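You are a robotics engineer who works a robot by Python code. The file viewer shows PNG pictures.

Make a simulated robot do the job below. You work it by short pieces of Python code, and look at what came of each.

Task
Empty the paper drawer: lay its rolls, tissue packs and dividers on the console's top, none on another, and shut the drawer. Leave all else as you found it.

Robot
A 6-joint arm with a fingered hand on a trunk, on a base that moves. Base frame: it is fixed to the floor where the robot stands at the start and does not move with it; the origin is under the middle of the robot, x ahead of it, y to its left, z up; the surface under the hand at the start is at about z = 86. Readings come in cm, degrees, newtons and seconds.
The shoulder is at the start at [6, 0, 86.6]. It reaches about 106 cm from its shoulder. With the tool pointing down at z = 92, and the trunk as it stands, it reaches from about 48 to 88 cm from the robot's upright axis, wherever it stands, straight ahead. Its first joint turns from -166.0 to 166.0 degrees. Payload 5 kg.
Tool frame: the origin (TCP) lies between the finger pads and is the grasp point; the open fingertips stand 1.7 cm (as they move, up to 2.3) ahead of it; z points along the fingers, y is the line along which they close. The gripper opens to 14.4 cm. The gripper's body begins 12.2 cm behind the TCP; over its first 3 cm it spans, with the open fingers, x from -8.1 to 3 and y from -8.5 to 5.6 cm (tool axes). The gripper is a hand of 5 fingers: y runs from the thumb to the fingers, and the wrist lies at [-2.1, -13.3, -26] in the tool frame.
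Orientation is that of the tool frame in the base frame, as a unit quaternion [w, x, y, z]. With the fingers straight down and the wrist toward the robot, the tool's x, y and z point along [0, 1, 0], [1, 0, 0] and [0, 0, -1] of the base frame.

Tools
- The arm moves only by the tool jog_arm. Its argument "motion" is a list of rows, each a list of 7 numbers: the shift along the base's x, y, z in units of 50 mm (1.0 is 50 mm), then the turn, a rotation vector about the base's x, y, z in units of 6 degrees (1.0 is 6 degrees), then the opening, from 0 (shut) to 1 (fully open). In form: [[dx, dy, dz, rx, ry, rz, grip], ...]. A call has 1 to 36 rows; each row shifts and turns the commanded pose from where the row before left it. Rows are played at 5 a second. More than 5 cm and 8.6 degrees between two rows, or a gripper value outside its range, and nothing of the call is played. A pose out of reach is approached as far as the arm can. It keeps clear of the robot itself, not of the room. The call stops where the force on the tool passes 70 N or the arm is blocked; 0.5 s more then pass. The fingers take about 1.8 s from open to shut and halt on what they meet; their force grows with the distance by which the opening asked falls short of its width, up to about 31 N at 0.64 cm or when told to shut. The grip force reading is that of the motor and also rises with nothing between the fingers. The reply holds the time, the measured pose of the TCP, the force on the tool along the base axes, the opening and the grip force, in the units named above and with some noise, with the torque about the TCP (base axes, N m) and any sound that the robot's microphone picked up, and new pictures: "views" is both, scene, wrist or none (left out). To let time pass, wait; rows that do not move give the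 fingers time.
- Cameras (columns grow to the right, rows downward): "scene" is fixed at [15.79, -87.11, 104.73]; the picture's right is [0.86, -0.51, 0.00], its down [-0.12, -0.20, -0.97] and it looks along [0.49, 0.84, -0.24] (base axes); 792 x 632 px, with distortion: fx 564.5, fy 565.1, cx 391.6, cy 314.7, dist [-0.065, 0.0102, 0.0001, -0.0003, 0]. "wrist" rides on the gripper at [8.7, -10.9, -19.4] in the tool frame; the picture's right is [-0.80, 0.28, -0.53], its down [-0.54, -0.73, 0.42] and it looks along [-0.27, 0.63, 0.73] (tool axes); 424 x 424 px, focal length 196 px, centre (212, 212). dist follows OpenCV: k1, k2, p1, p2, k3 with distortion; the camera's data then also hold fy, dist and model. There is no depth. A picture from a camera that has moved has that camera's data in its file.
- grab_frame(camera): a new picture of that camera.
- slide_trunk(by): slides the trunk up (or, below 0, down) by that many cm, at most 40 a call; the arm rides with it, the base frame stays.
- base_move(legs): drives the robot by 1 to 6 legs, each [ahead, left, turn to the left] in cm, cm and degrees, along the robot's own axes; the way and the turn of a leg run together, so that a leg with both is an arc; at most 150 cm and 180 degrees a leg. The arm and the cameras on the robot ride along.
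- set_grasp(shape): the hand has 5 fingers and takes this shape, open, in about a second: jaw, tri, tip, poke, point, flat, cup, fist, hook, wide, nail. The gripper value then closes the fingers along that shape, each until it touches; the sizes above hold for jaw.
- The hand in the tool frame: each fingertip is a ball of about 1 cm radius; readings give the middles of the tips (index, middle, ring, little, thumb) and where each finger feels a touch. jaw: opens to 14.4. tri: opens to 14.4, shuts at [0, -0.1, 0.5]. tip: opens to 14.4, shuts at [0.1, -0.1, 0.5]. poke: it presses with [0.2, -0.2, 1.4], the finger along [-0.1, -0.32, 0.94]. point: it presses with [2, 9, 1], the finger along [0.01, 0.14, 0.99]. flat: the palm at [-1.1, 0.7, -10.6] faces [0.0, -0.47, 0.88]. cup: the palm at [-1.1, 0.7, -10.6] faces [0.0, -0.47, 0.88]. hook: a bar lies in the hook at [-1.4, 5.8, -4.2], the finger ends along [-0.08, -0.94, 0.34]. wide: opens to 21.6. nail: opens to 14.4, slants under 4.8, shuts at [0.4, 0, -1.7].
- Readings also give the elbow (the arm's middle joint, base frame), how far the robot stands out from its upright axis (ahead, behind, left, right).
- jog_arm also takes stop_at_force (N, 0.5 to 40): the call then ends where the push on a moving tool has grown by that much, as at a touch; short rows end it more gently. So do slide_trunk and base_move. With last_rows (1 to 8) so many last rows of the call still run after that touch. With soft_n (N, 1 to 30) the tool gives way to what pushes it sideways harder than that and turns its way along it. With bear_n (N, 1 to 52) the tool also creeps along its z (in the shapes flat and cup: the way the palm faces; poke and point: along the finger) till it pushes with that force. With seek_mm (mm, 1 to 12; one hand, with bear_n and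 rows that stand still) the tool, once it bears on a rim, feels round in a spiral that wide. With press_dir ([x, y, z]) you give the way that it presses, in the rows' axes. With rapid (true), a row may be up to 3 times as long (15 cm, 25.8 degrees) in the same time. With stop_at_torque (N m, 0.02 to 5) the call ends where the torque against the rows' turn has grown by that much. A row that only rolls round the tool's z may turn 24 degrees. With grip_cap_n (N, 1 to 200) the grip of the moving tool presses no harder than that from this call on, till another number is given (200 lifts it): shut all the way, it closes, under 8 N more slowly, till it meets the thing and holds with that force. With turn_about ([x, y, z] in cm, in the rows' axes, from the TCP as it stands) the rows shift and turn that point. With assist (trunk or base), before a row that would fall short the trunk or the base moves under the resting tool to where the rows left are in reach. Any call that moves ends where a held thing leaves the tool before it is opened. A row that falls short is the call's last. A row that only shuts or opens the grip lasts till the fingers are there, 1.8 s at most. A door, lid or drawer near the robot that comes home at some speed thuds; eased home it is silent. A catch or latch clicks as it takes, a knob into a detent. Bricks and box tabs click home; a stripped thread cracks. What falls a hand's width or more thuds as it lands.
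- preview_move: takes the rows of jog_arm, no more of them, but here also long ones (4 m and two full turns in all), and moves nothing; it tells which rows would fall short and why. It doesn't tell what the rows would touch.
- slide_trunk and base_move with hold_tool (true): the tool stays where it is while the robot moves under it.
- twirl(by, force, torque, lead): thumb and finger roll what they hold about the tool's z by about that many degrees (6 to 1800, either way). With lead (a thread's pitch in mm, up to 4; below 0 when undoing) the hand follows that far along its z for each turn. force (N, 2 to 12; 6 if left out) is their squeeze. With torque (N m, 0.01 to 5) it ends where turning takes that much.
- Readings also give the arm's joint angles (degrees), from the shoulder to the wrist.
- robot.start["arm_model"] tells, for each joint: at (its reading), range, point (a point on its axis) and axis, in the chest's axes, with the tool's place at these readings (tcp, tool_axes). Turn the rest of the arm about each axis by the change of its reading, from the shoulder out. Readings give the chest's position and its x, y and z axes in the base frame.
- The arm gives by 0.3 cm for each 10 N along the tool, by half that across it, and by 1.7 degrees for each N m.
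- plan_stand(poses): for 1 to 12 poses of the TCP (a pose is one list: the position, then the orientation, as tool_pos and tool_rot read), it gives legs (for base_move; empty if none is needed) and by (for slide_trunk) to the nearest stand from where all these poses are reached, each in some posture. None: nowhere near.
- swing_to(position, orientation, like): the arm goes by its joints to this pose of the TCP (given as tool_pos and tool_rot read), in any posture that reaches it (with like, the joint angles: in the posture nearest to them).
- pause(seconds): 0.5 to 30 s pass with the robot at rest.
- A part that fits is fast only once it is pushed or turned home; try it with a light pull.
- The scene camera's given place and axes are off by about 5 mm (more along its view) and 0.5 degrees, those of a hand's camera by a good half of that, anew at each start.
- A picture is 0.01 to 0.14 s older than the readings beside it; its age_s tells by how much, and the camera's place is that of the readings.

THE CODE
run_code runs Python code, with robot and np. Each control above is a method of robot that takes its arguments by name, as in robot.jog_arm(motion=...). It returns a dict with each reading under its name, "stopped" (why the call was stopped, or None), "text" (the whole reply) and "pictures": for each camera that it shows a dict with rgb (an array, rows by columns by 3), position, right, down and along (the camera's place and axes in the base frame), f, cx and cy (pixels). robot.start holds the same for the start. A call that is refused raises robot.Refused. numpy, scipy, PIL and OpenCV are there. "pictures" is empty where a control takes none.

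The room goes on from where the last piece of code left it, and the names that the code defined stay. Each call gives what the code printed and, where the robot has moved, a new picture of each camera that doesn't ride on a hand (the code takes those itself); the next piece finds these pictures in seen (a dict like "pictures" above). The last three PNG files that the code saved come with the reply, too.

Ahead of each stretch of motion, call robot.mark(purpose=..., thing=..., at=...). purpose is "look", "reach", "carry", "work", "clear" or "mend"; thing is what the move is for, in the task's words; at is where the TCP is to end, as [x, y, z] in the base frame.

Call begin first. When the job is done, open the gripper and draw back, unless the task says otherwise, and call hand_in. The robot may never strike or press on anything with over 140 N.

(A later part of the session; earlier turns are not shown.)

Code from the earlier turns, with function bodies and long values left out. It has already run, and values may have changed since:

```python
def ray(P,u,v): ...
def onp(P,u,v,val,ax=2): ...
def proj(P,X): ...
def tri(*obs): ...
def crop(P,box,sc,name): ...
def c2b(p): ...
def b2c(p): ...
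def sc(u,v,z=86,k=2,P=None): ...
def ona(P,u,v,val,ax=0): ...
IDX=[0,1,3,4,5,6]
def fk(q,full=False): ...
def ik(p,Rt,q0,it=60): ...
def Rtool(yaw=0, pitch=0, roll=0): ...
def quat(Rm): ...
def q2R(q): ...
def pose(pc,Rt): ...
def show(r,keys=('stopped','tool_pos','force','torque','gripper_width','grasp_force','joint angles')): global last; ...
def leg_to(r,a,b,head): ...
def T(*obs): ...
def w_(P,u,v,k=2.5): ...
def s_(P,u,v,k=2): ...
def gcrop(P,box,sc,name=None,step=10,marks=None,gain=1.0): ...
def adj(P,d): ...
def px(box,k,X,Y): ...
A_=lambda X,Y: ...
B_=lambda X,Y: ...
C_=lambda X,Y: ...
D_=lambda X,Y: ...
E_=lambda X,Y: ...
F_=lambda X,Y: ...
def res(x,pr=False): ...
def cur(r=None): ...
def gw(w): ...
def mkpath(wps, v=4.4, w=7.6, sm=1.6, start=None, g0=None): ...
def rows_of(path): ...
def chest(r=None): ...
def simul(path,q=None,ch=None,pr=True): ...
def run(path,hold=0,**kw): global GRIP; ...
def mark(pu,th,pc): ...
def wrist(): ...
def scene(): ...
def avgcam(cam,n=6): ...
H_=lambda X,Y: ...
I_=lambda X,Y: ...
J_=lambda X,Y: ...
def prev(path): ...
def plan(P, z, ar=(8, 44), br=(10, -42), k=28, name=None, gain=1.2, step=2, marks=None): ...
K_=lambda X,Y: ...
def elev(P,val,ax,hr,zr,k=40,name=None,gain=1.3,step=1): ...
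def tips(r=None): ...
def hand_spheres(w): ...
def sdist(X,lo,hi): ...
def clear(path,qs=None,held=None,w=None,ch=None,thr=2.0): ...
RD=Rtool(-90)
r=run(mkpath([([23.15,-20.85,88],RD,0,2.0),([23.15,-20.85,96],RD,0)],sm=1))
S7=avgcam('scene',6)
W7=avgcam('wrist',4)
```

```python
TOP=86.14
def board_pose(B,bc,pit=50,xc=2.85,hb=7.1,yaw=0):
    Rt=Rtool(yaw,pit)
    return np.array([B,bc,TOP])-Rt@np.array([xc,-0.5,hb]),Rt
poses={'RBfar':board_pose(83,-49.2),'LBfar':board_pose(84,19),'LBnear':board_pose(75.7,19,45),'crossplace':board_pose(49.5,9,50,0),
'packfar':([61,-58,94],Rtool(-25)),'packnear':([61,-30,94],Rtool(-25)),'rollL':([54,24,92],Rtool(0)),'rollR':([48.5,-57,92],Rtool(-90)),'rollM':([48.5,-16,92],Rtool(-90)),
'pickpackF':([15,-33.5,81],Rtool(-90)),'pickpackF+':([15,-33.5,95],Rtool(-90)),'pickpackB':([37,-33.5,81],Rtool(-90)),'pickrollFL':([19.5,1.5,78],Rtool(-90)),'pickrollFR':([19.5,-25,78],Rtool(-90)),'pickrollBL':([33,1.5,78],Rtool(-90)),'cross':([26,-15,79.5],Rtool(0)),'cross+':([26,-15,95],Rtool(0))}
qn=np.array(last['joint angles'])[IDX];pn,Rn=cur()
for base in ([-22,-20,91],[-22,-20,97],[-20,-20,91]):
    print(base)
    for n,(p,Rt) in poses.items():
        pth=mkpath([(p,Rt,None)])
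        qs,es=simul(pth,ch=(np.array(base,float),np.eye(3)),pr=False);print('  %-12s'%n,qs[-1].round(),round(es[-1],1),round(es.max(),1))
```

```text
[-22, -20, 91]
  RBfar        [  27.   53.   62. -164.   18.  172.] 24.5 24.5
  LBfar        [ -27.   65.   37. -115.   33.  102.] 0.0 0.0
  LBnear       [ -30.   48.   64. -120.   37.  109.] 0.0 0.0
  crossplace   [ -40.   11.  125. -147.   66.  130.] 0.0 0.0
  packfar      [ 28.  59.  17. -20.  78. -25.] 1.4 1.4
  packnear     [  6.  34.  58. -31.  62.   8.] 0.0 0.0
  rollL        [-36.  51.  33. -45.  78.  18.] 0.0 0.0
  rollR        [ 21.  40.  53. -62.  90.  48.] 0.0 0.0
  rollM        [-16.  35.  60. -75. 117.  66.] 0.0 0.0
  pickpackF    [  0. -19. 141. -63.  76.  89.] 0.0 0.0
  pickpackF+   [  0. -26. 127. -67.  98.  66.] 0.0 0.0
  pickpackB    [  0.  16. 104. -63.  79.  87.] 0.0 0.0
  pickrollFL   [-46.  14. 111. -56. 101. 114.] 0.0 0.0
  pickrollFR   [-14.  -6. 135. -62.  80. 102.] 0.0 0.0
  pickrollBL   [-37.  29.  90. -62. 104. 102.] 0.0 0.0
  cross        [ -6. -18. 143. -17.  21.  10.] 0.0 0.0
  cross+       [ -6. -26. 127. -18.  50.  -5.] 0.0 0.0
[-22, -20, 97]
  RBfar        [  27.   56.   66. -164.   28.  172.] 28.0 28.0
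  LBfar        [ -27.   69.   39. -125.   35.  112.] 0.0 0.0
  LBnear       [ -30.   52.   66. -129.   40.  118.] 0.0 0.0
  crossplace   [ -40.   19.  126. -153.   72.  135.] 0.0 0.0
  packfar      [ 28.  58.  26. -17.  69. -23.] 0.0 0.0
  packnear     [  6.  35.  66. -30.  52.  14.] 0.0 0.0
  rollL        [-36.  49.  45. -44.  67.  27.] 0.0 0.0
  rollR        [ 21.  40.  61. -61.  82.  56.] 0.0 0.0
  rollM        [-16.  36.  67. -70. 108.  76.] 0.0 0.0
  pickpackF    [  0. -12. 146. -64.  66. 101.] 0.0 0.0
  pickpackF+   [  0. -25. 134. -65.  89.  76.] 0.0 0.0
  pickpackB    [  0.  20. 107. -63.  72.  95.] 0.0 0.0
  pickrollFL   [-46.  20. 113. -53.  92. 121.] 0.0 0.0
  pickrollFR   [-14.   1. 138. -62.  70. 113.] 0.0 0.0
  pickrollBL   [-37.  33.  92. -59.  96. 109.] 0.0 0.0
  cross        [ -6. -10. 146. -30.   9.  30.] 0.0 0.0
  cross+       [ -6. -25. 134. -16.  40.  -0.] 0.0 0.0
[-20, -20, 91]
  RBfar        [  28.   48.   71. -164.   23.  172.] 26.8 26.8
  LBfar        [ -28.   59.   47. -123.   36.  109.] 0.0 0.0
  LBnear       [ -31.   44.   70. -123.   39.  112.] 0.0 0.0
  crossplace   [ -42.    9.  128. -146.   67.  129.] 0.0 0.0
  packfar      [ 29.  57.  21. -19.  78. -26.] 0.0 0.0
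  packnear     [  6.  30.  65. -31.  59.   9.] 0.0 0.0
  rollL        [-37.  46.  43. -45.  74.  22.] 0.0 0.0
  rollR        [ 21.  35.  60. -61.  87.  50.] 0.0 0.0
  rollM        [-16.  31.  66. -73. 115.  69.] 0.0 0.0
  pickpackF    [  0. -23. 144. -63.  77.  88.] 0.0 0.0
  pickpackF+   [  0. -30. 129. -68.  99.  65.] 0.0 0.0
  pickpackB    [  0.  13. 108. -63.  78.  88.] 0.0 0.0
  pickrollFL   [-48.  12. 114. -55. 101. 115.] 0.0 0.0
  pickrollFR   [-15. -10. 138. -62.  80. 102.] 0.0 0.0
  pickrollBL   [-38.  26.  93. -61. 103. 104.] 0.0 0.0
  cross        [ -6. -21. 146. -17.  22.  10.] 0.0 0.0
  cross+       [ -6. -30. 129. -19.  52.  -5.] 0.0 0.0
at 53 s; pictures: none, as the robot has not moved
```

```python
def board_pts(x0=-10.2,x1=15.9,z0=0.15,z1=7.1):
    return np.array([[x,-0.27,z] for x in np.linspace(x0,x1,14) for z in (z0,z1)])
HB1=board_pts()
for base,B,pit in (([-23,-20,91],82.7,50),([-22,-20,91],82.7,50),([-22,-20,91],82.7,55)):
    ch=(np.array(base,float),np.eye(3));sh=np.array(base)-chest()[0];sh[2]=0
    pe,Re=board_pose(B,-49.4,pit)
    pth=mkpath([([42,-44,97],Rtool(-25,5),None),([58,-52.3,94.5],Rtool(0,25),None),(pe+[-3,0,2],Re,None),(pe+[0,0,0.8],Re,None,2)],start=(pn+sh,Rn))
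    qs,es=simul(pth,ch=ch);clear(pth,qs,HB1,ch=ch);print(pe)
```

```text
n 20 maxerr 0.02 maxdq [ 4.39  7.27  8.83 18.14  9.12 20.67] min [ -10.39   -5.25   37.65  -69.68   32.44 -124.91] max [ 32.88  64.14 107.08 102.   105.72  71.88] end [  27.45   64.14   37.65   97.26   33.1  -117.8 ]
near: {'top/held': (1.0, 'held', 20), 'legR/held': (1.1, 'held', 20)}
[ 77.58 -52.25  91.09]
n 20 maxerr 0.02 maxdq [ 4.48  7.06  8.1  18.35  9.14 20.97] min [ -10.39   -5.84   43.    -69.68   32.33 -128.08] max [ 33.39  61.19 107.67 104.03 105.72  71.88] end [  27.81   61.19   43.    100.76   34.34 -122.61]
near: {'top/held': (1.0, 'held', 20), 'legR/held': (1.1, 'held', 20)}
[ 77.58 -52.25  91.09]
n 20 maxerr 0.02 maxdq [ 4.52  7.13  7.52 18.6   9.22 21.26] min [ -10.39   -5.85   48.17  -69.68   32.44 -142.11] max [ 33.48  60.65 107.68 114.71 105.72  71.88] end [  28.13   60.65   48.17  113.58   40.18 -138.6 ]
near: {'top/held': (1.0, 'held', 20), 'legR/held': (1.1, 'held', 20)}
[ 77.17 -52.25  90.62]
at 53 s; pictures: none, as the robot has not moved
```

```python
mark('carry','long divider',[77.3,-52.2,90.8])
r=robot.base_move(legs=[leg_to(last,-22.4,-20,0)]);show(r);print(chest()[0])
pe,Re=board_pose(82.7,-49.4,53)
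pth=mkpath([([42,-44,97],Rtool(-25,5),None),([58,-52.3,94.5],Rtool(0,25),None),(pe+[-3,0,2.2],Re,None),(pe+[0,0,1.0],Re,None,2)])
qs,es=simul(pth);clear(pth,qs,HB1);t=prev(pth);print(t)
if t.startswith('every'):
    r=run(pth,hold=1);print(r['fingertips'],r.get('touch'))
    W8=avgcam('wrist',4);S8=avgcam('scene',4)
    p,Rt=cur();m=c2b(p+HB1[[0,1,-2,-1]]@Rt.T)
    gcrop(W8,(0,0,424,424),2.5,'w.png',20,marks=proj(W8,m));gcrop(S8,(420,180,792,400),4,'s.png',20,marks=proj(S8,m))
```

```text
stopped: None | tcp(c) [ 27.5  -25.61  96.17] F(c) [-0.9   0.07  0.4 ] T [0.   0.02 0.01] w 0.03 gf 31.3 q [-10.2, -3.8, 0.0, 105.3, -69.5, 105.5, 71.8]
[-22.3  -19.88  91.03]
n 20 maxerr 0.02 maxdq [ 4.45  7.23  8.02 18.16  9.13 20.71] min [ -10.31   -5.76   44.63  -69.73   32.43 -135.72] max [ 33.44  61.52 107.61 110.27 105.59  71.86] end [  28.04   61.52   44.63  108.11   37.1  -131.2 ]
near: {'top/held': (1.2, 'held', 20), 'legR/held': (1.1, 'held', 20)}
every row is in reach
stopped: None | tcp(c) [ 77.66 -52.48  91.92] F(c) [-0.04 -0.2  -1.8 ] T [-0.01  0.01 -0.01] w 0.03 gf 31.2 q [28.1, 61.7, 0.0, 43.7, 106.3, 37.0, -129.2]
[[1.49, 0.52, 0.62], [-1.73, 0.53, 0.49], [-3.42, -0.77, -9.26], [-5.26, -0.76, -10.04], [-0.02, -1.35, 0.37]] [[1.53, -0.13, 0.51], [-1.68, -0.11, 0.46], None, None, [0.01, -0.48, 0.37]]
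at 59 s; pictures: scene, w.png, s.png
```

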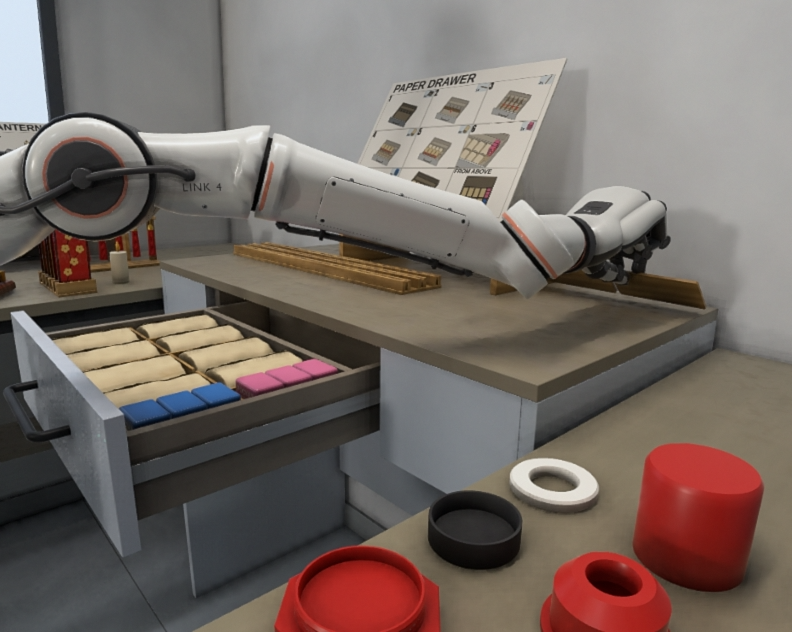

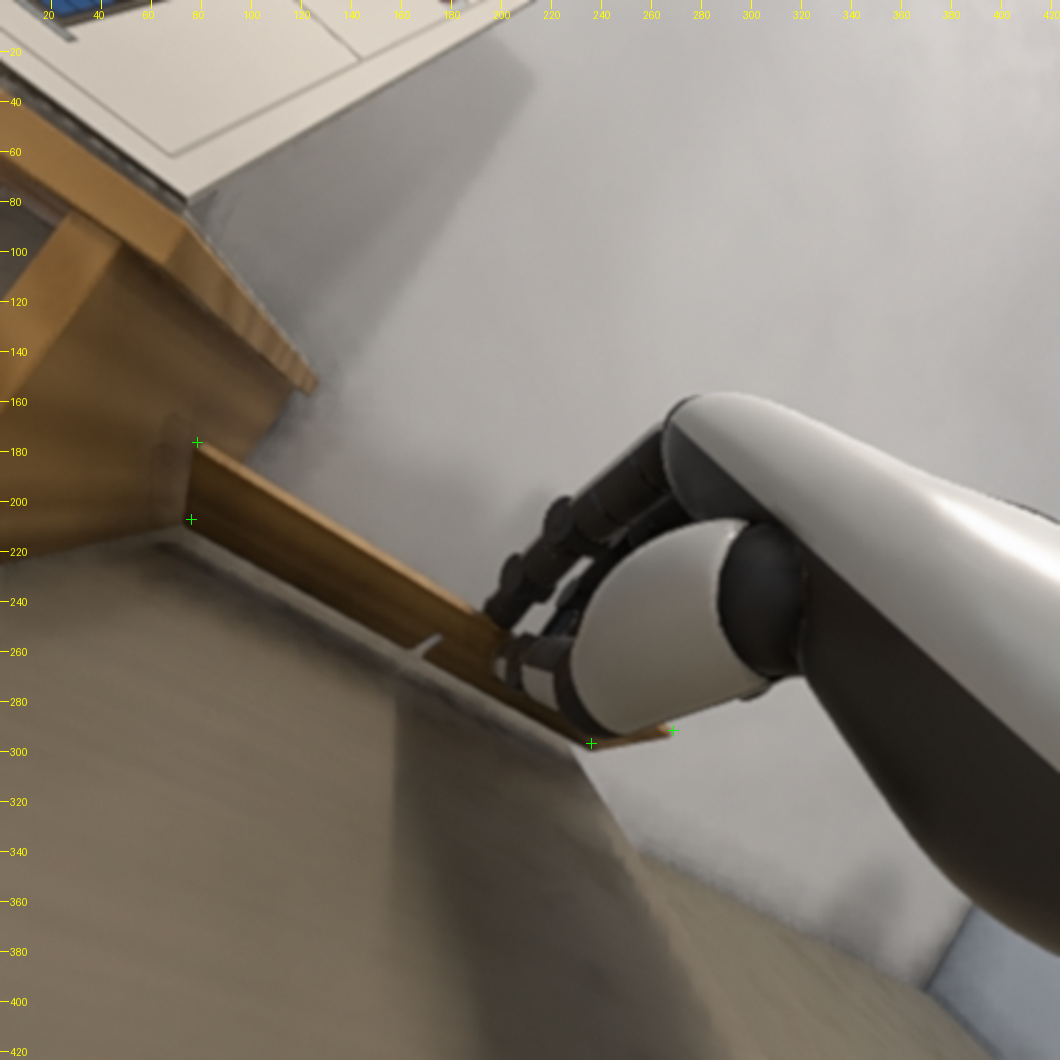

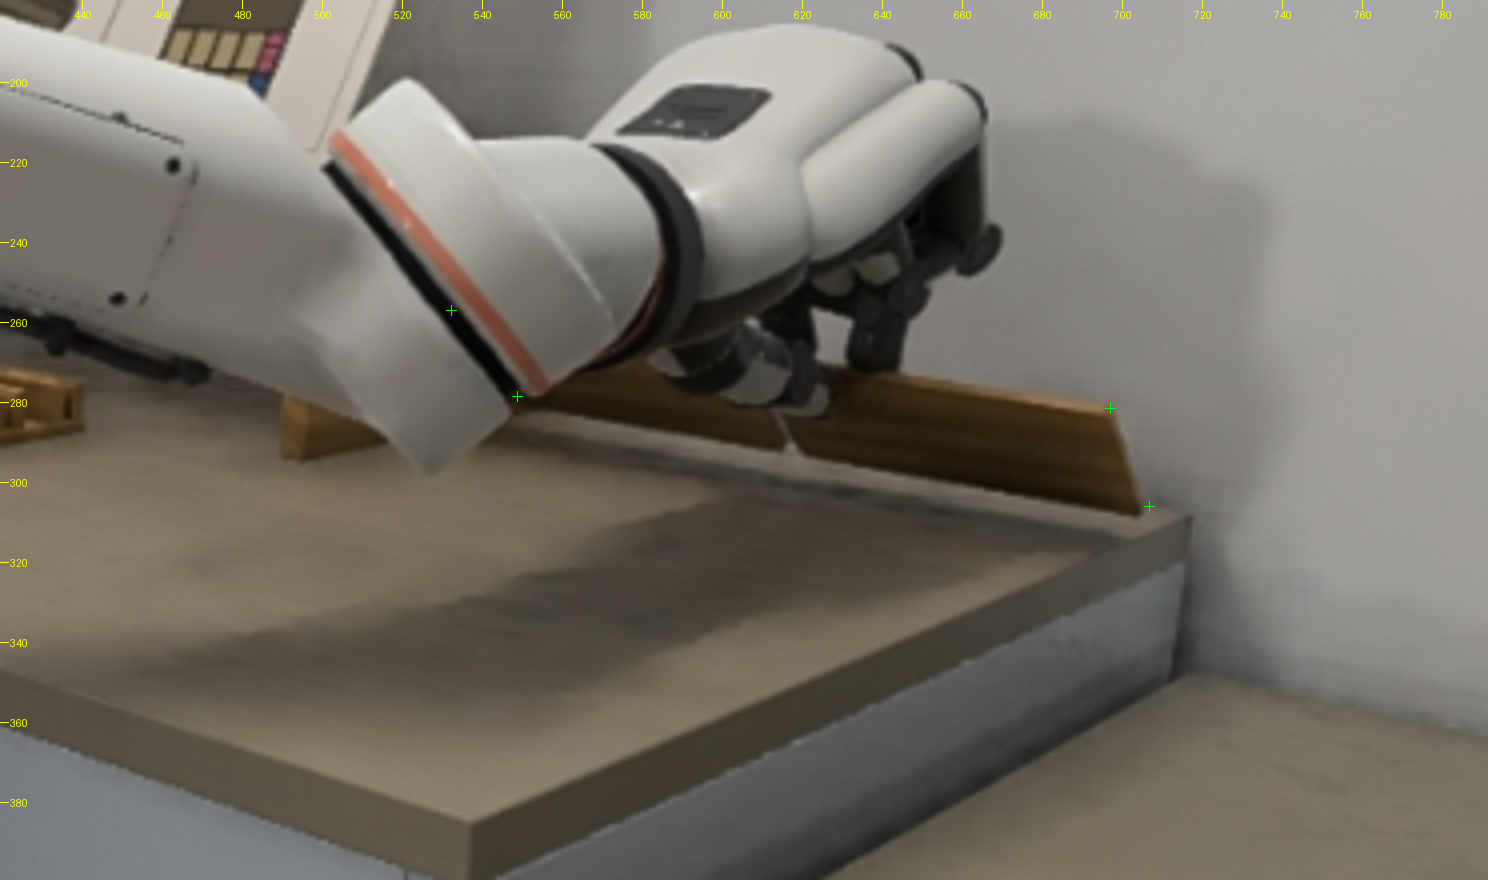

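```python
p,Rt=cur()
r=run(mkpath([(p+[0,0.4,-1.1],Rt,None,0.5)],sm=0.5),stop_at_force=3)
p,Rt=cur()
mark('clear','long divider',p+[-9,0,4])
r=run(mkpath([(p+[-0.1,0,-0.2],Rt,gw(2.6),0.08),(p+[-2.5,0,0.0],Rt,None,1.2),(p+[-5,0,1.5],Rtool(0,48),None,2.5),(p+[-10,0,5],Rtool(0,38),None)],sm=1))
print(r['text'])
W8=avgcam('wrist',4);S8=avgcam('scene',4)
plan(W8,86.6,name='a.png',ar=(60,92),br=(-28,-66),k=28,gain=1.5);gcrop(S8,(420,180,792,400),4,'s.png',20)
```

```text
stopped: None | tcp(c) [ 77.56 -52.03  90.96] F(c) [-0.18  0.14  0.4 ] T [-0.05 -0.05 -0.02] w 0.03 gf 31.2 q [27.9, 61.8, 0.0, 45.1, 109.1, 37.6, -132.6]
stopped: None | tcp(c) [ 67.44 -51.8   95.61] F(c) [-0.26  0.25 -0.1 ] T [ 0.01 -0.02 -0.01] w 2.49 gf 0.0 q [30.6, 40.4, 0.0, 65.3, 78.3, 33.8, -103.7]
clock: 63.5
tool_pos: [76.08, -37.98, 95.61]
tool_rot: [0.208, 0.605, 0.728, 0.249]
force: [-0.3, 0.2, -0.1]
torque: [0.01, -0.02, -0.01]
gripper_width: 2.49
grasp_force: 0.0
shape: tri
fingertips: [[1.28, 2.27, 0.66], [-1.23, 2.31, 0.54], [-3.48, -1.01, -7.78], [-5.1, -1.14, -8.83], [-0.04, -2.45, 0.57]]
joint angles: [30.6, 40.4, 0.0, 65.3, 78.3, 33.8, -103.7]
elbow: [12.25, -31.15, 115.61]
joints allow a turn about the tool's z of: [30.0, -40.0]
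trunk travel left (down, up): [-31.9, 27.1]
robot x, y, heading: [-18.41, -23.88, 11.2]
stands out: [94.2, 31.9, 31.9, 40.8]
chest position: [-18.02, -23.95, 90.9]
chest axes: [[0.9815, 0.1917, -0.0015], [-0.1917, 0.9815, 0.0006], [0.0016, -0.0003, 1.0]]
at 63 s; pictures: scene, a.png, s.png
```

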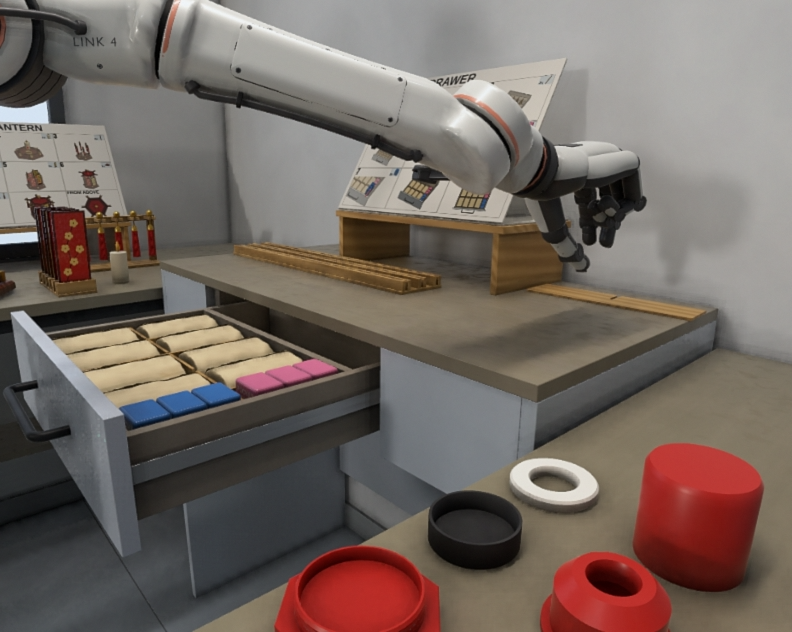

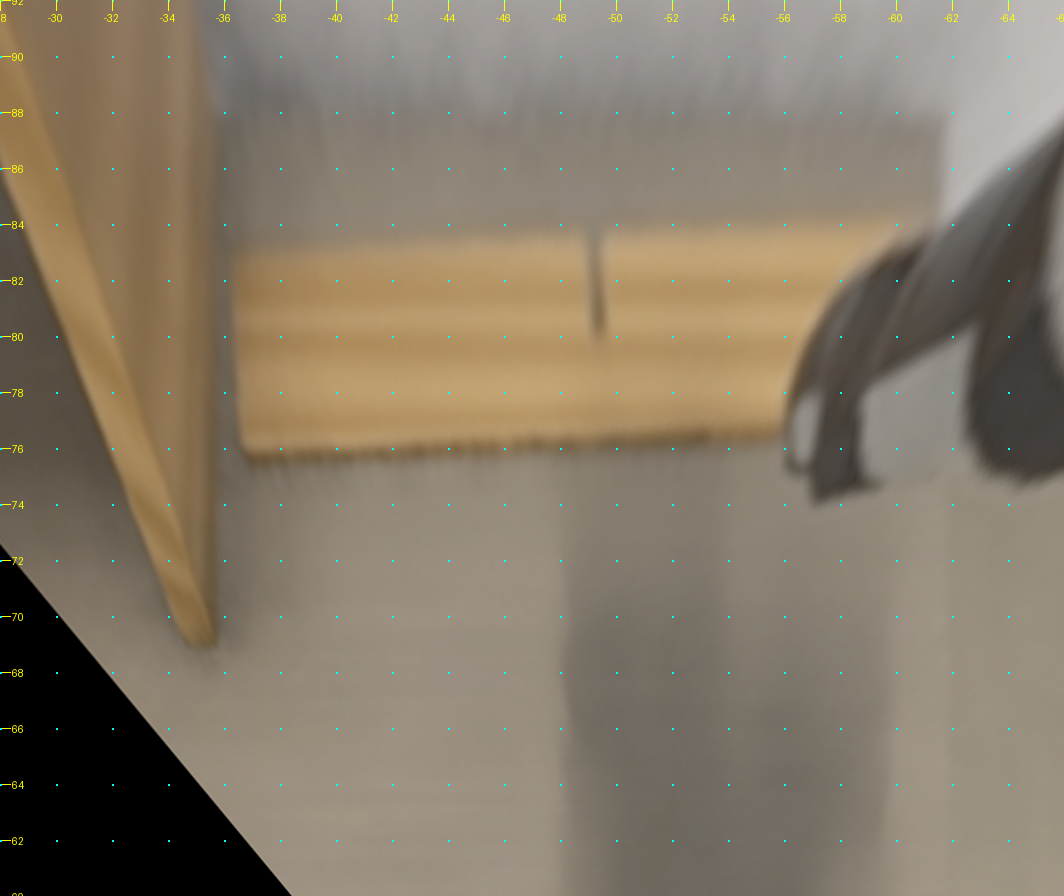

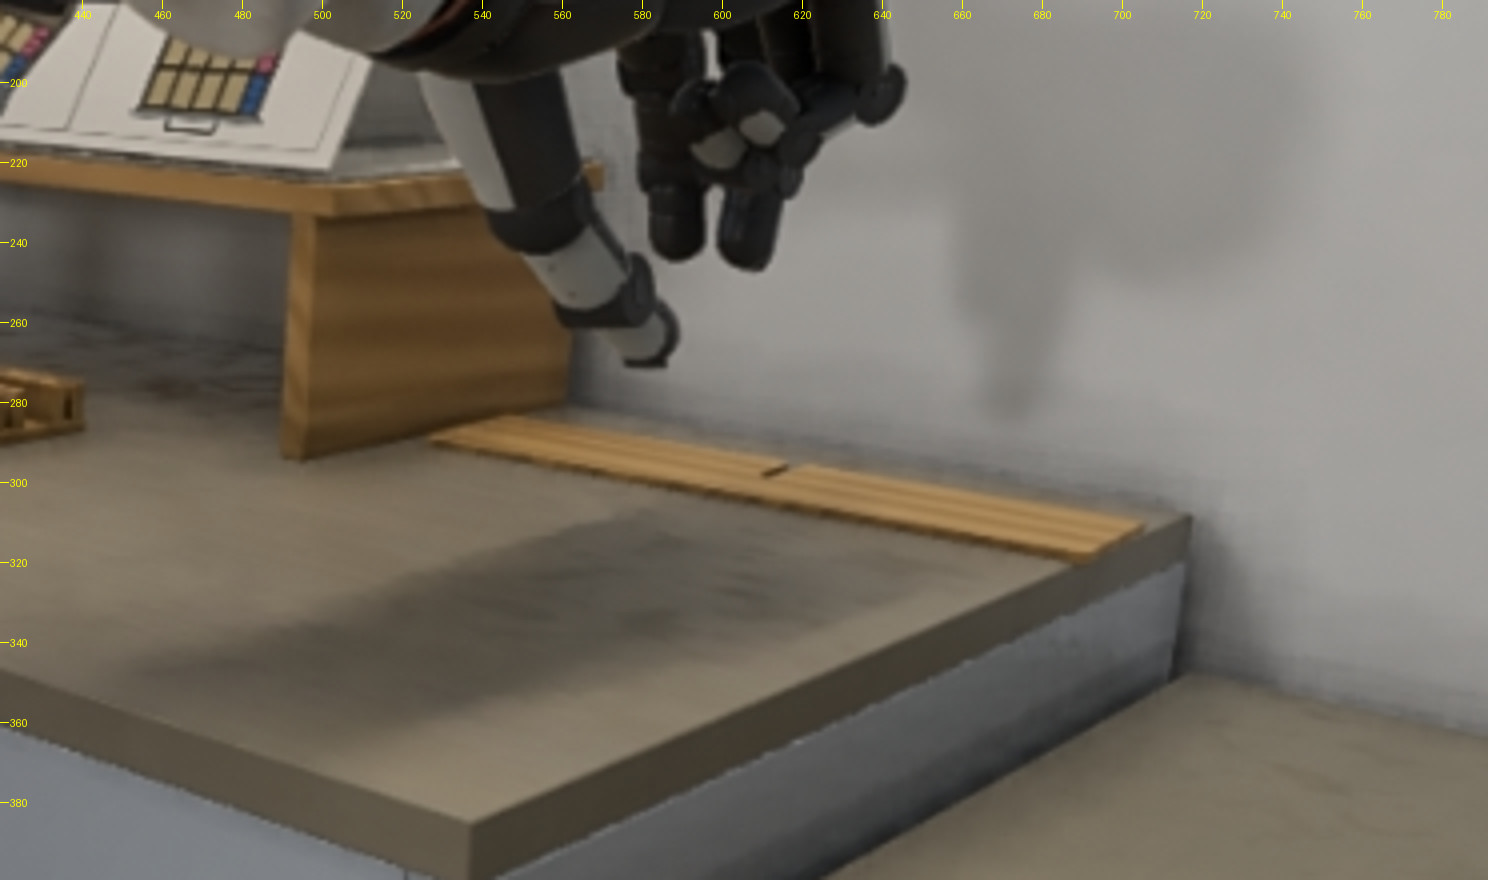

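```python
def go(wps,held=None,hold=0,w=None,thr=1.5,kw={},**pk):
    pth=mkpath(wps,**pk);qs,es=simul(pth);clear(pth,qs,held,w=w,thr=thr)
    t=prev(pth)
    if not t.startswith('every') or es.max()>0.3: print('NOT RUN:',t);raise RuntimeError('plan')
    r=run(pth,hold=hold,**kw)
    for l in r['text'].split('\n'):
        if any(k in l for k in ('sound','heard','out of reach','thud','click')): print('>>',l)
    return r
def sounds(r):
    for l in r['text'].split('\n'):
        if any(k in l for k in ('sound','heard','out of reach','thud','click')): print('>>',l)
def pinch_divider(a,b):
    r=run(mkpath([([a,b,81.2],RD,None,1.2),([a,b,79.25],RD,None,0.45)],sm=0.5),stop_at_force=8)
    print(tips()[[0,1,4]],r.get('touch'))
    r=robot.jog_arm(motion=[[0,0,0,0,0,0,0]]*2);globals()['GRIP']=0;show(r);print(r['fingertips'],r.get('touch'))
    return r
mark('reach','long divider',[23.1,-11.75,79.5])
r=go([([48,-42,96],Rtool(-20,8),None),([27,-17,89],Rtool(-80),gw(0.9)),([23.15,-11.75,82.6],RD,gw(0.45))],hold=1)
print(tips()[[0,1,4]])
W8=avgcam('wrist',3);plan(W8,79.6,name='a.png',marks=tips()[[0,1,4]],ar=(10,42),br=(6,-38),k=30)
```

```text
n 17 maxerr 0.01 maxdq [ 5.74  6.67  7.23 23.5   9.5  24.51] min [ -30.12   -4.31   65.64  -65.67   23.87 -103.98] max [ 30.46  40.11 117.39  78.67  98.19 101.16] end [-30.12   3.02 117.39 -61.78  98.19 101.16]
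near: {}
stopped: None | tcp(c) [ 23.25 -11.82  82.71] F(c) [ 0.69 -0.64 -1.1 ] T [0.01 0.04 0.  ] w 0.54 gf 0.1 q [-29.8, 2.9, 0.0, 117.5, -61.6, 97.8, 100.9]
[[ 24.6  -12.97  82.19]
 [ 21.96 -13.22  82.22]
 [ 23.25 -10.43  82.27]]
at 68 s; pictures: scene, a.png
```

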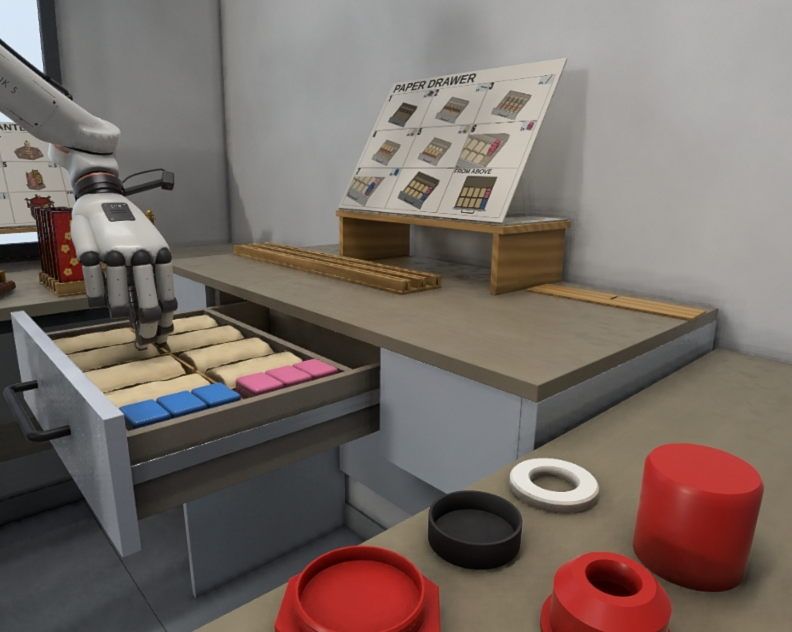

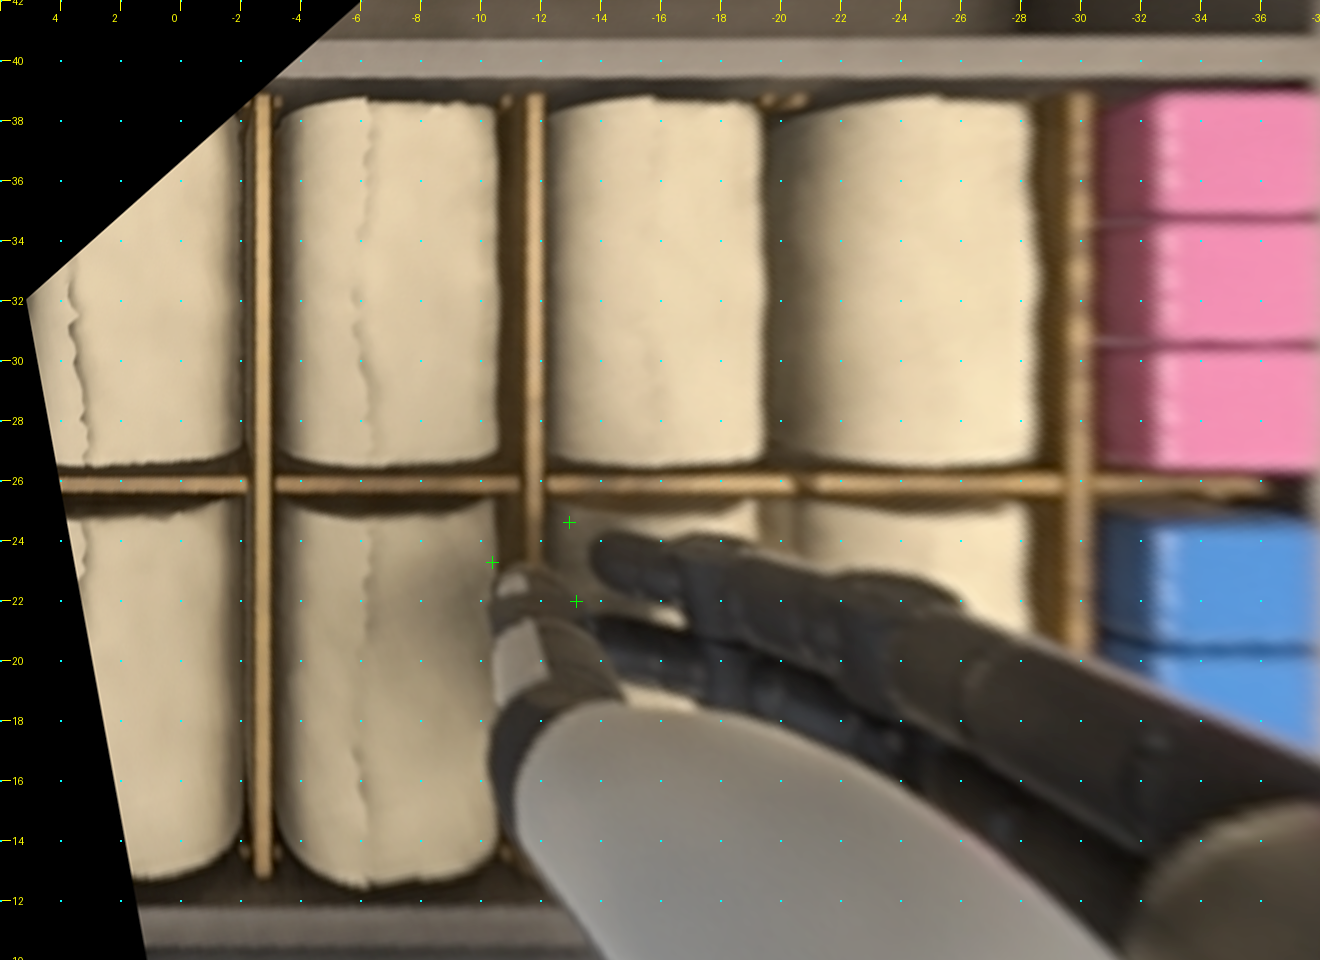

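```python
r=pinch_divider(23.1,-11.88)
zg=cur()[0][2];ag=cur()[0][0]
def held_ok(r):
    t=r.get('touch');return t is not None and t[4] is not None and (t[0] is not None or t[1] is not None)
if held_ok(r) and zg<80.1:
    hb=zg-72.6;HB1=board_pts(12.85-ag,38.95-ag,hb-7,hb)
    pe,Re=board_pose(84.3,19.2,50,25.9-ag,hb)
    mark('carry','long divider',pe)
    r=go([([23.1,-11.88,81.5],RD,0,1.0),([23.1,-11.88,88],RD,0,2.5),([23.3,-11.88,96],RD,0),([42,7,98],Rtool(-30,5),None),([58,16.6,96.5],Rtool(0,28),None),(pe+[-3,0.2,2.2],Re,None),(pe+[0,0.2,1.0],Re,None,2)],held=HB1,hold=1)
    print(r['fingertips'],r.get('touch'))
    W8=avgcam('wrist',4);S8=avgcam('scene',4)
    p,Rt=cur();m=c2b(p+HB1[[0,1,-2,-1]]@Rt.T);print(b2c(m))
    gcrop(W8,(0,0,424,424),2.5,'w.png',20,marks=proj(W8,m));plan(W8,TOP,name='a.png',ar=(60,92),br=(38,-2),k=26,gain=1.5,marks=b2c(m))
```

```text
stopped: stopped in row 7: the force on the tool changed by as much as was asked; the commanded pose now lies on the row's line, as far along as the tool got | tcp(c) [ 23.06 -11.71  79.68] F(c) [-0.33 -0.14  7.4 ] T [-0.03  0.04  0.01] w 0.32 gf 0.1 q [-29.9, 5.0, 0.0, 119.8, -60.1, 92.9, 105.5]
[[ 24.28 -12.89  79.12]
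 [ 21.9  -12.97  79.13]
 [ 23.06 -10.31  79.24]] None
stopped: None | tcp(c) [ 23.11 -11.7   79.69] F(c) [3.47 0.04 4.3 ] T [-0.07 -0.09  0.11] w 0.0 gf 30.6 q [-30.0, 5.0, 0.0, 119.8, -60.2, 92.9, 105.7]
[[1.13, 0.84, 0.63], [-1.6, 0.83, 0.6], [-3.52, -0.85, -8.84], [-5.19, -0.88, -9.7], [-0.04, -0.98, 0.44]] [[1.1, 0.24, 0.56], [-1.58, 0.2, 0.61], None, None, [-0.05, -0.18, 0.48]]
n 27 maxerr 0.02 maxdq [ 1.82  7.81 10.13 11.24  8.67 10.46] min [ -36.84   -2.06   30.43 -116.66   31.83   55.36] max [-27.02  67.98 119.55 -60.23 117.24 105.74] end [ -27.02   67.98   30.43 -107.91   31.83   94.46]
near: {'front/held': (1.1, 'held', 0), 'part/held': (0.1, 'held', 0), 'fwall/held': (-0.2, 'held', 0), 'rack/held': (1.3, 'held', 21), 'legL/held': (1.1, 'held', 23), 'top/held': (1.2, 'held', 27)}
stopped: None | tcp(c) [78.93 16.35 91.73] F(c) [ 0.33  0.14 -1.4 ] T [-0.02  0.04 -0.01] w 0.0 gf 31.0 q [-27.1, 65.4, 0.0, 35.2, -111.9, 32.6, 98.8]
[[1.13, 0.84, 0.63], [-1.66, 0.86, 0.55], [-3.55, -0.66, -9.33], [-5.13, -0.85, -9.98], [-0.04, -0.98, 0.44]] [[1.07, 0.26, 0.58], [-1.55, 0.15, 0.49], None, None, [-0.07, -0.22, 0.53]]
[[78.77  6.09 91.44]
 [84.12  6.07 86.93]
 [78.91 32.19 91.5 ]
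 [84.25 32.17 86.99]]
at 79 s; pictures: scene, w.png, a.png
```

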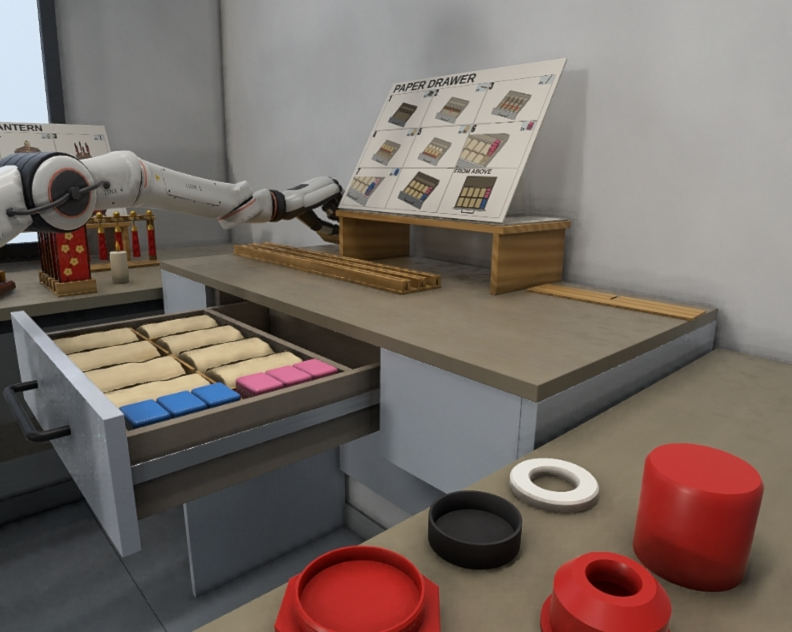

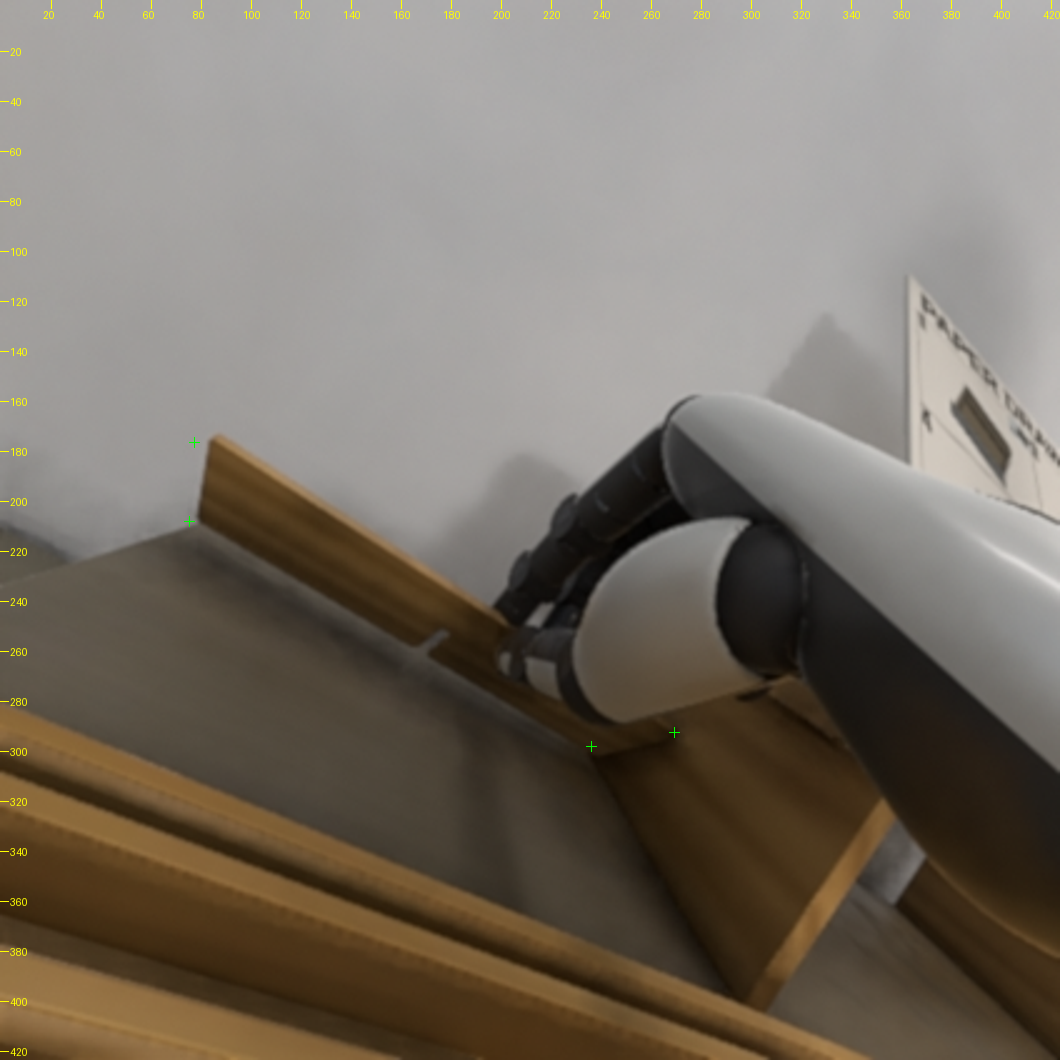

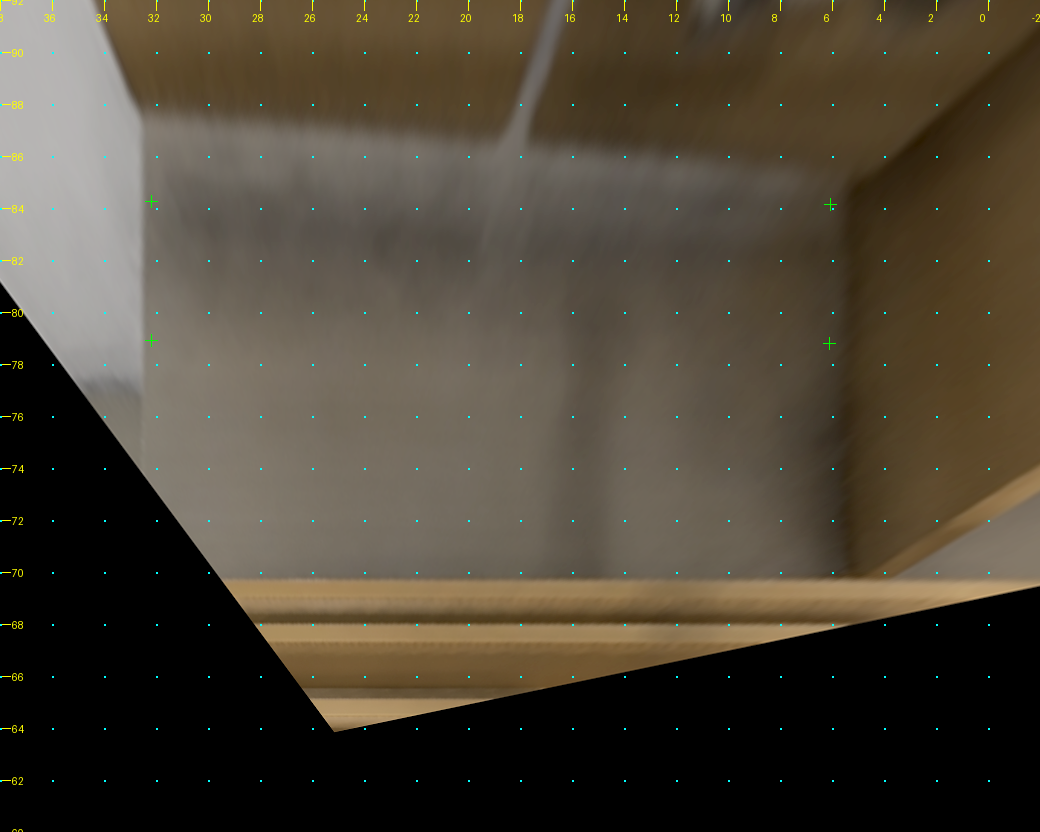

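```python
def lay_release(d=(0,0,-1.0),lift=0.0,pit=50):
    p,Rt=cur()
    r=run(mkpath([(p+np.array(d),Rt,None,0.5)],sm=0.5),stop_at_force=3);sounds(r)
    p,Rt=cur();mark('clear','divider',p+[-9,0,5])
    r=go([(p+[-0.1,0,-0.2+lift*0.3],Rt,gw(2.6),0.08),(p+[-2.5,0,lift],Rt,None,1.2),(p+[-5,0,1.8+lift],Rtool(0,pit-5),None,2.5),(p+[-10,0,6],Rtool(0,pit-15),None)],sm=1)
    return r
r=lay_release((0,0.3,-0.7))
W8=avgcam('wrist',3);plan(W8,86.6,name='a.png',ar=(60,92),br=(38,-2),k=26,gain=1.5)
mark('reach','long divider',[23.1,-2.8,79.5])
r=go([([48,11,97],Rtool(-20,10),None),([27,-0.5,89],Rtool(-80),gw(0.9)),([23.1,-2.75,82.6],RD,gw(0.45))],hold=1)
print(tips()[[0,1,4]])
W8=avgcam('wrist',3);plan(W8,79.6,name='b.png',marks=tips()[[0,1,4]],ar=(10,42),br=(10,-34),k=30)
```

```text
stopped: None | tcp(c) [79.1  16.76 91.03] F(c) [ 0.   0.  -0.3] T [-0.08 -0.03 -0.01] w 0.0 gf 30.9 q [-27.3, 66.5, 0.0, 34.0, -111.7, 32.9, 98.4]
n 9 maxerr 0.01 maxdq [ 0.76  5.73  6.16 18.84  1.56 18.15] min [ -30.12   44.78   31.85 -118.74   32.61   68.1 ] max [-27.35  67.79  54.24 -79.    35.48 105.45] end [-30.12  44.78  54.24 -79.    35.48  68.1 ]
near: {}
stopped: None | tcp(c) [68.82 16.85 97.25] F(c) [ 0.55  0.71 -0.1 ] T [-0.03 -0.   -0.01] w 2.63 gf 0.0 q [-30.1, 43.8, 0.0, 55.8, -80.3, 35.1, 70.0]
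n 17 maxerr 0.01 maxdq [1.39 4.51 4.84 3.49 7.2  6.82] min [-40.52  10.54  54.95 -79.44  35.46  54.16] max [-30.25  44.24 108.26 -60.98 109.35 104.14] end [-39.3   10.62 108.26 -60.98 105.25 104.14]
near: {}
stopped: None | tcp(c) [23.25 -2.76 82.31] F(c) [-0.45  0.29 -0.4 ] T [-0.   -0.02  0.02] w 0.43 gf 0.1 q [-39.2, 10.9, 0.0, 108.3, -61.2, 104.9, 104.0]
[[24.59 -3.94 81.74]
 [22.05 -3.95 81.83]
 [23.31 -1.34 81.91]]
at 88 s; pictures: scene, a.png, b.png
```

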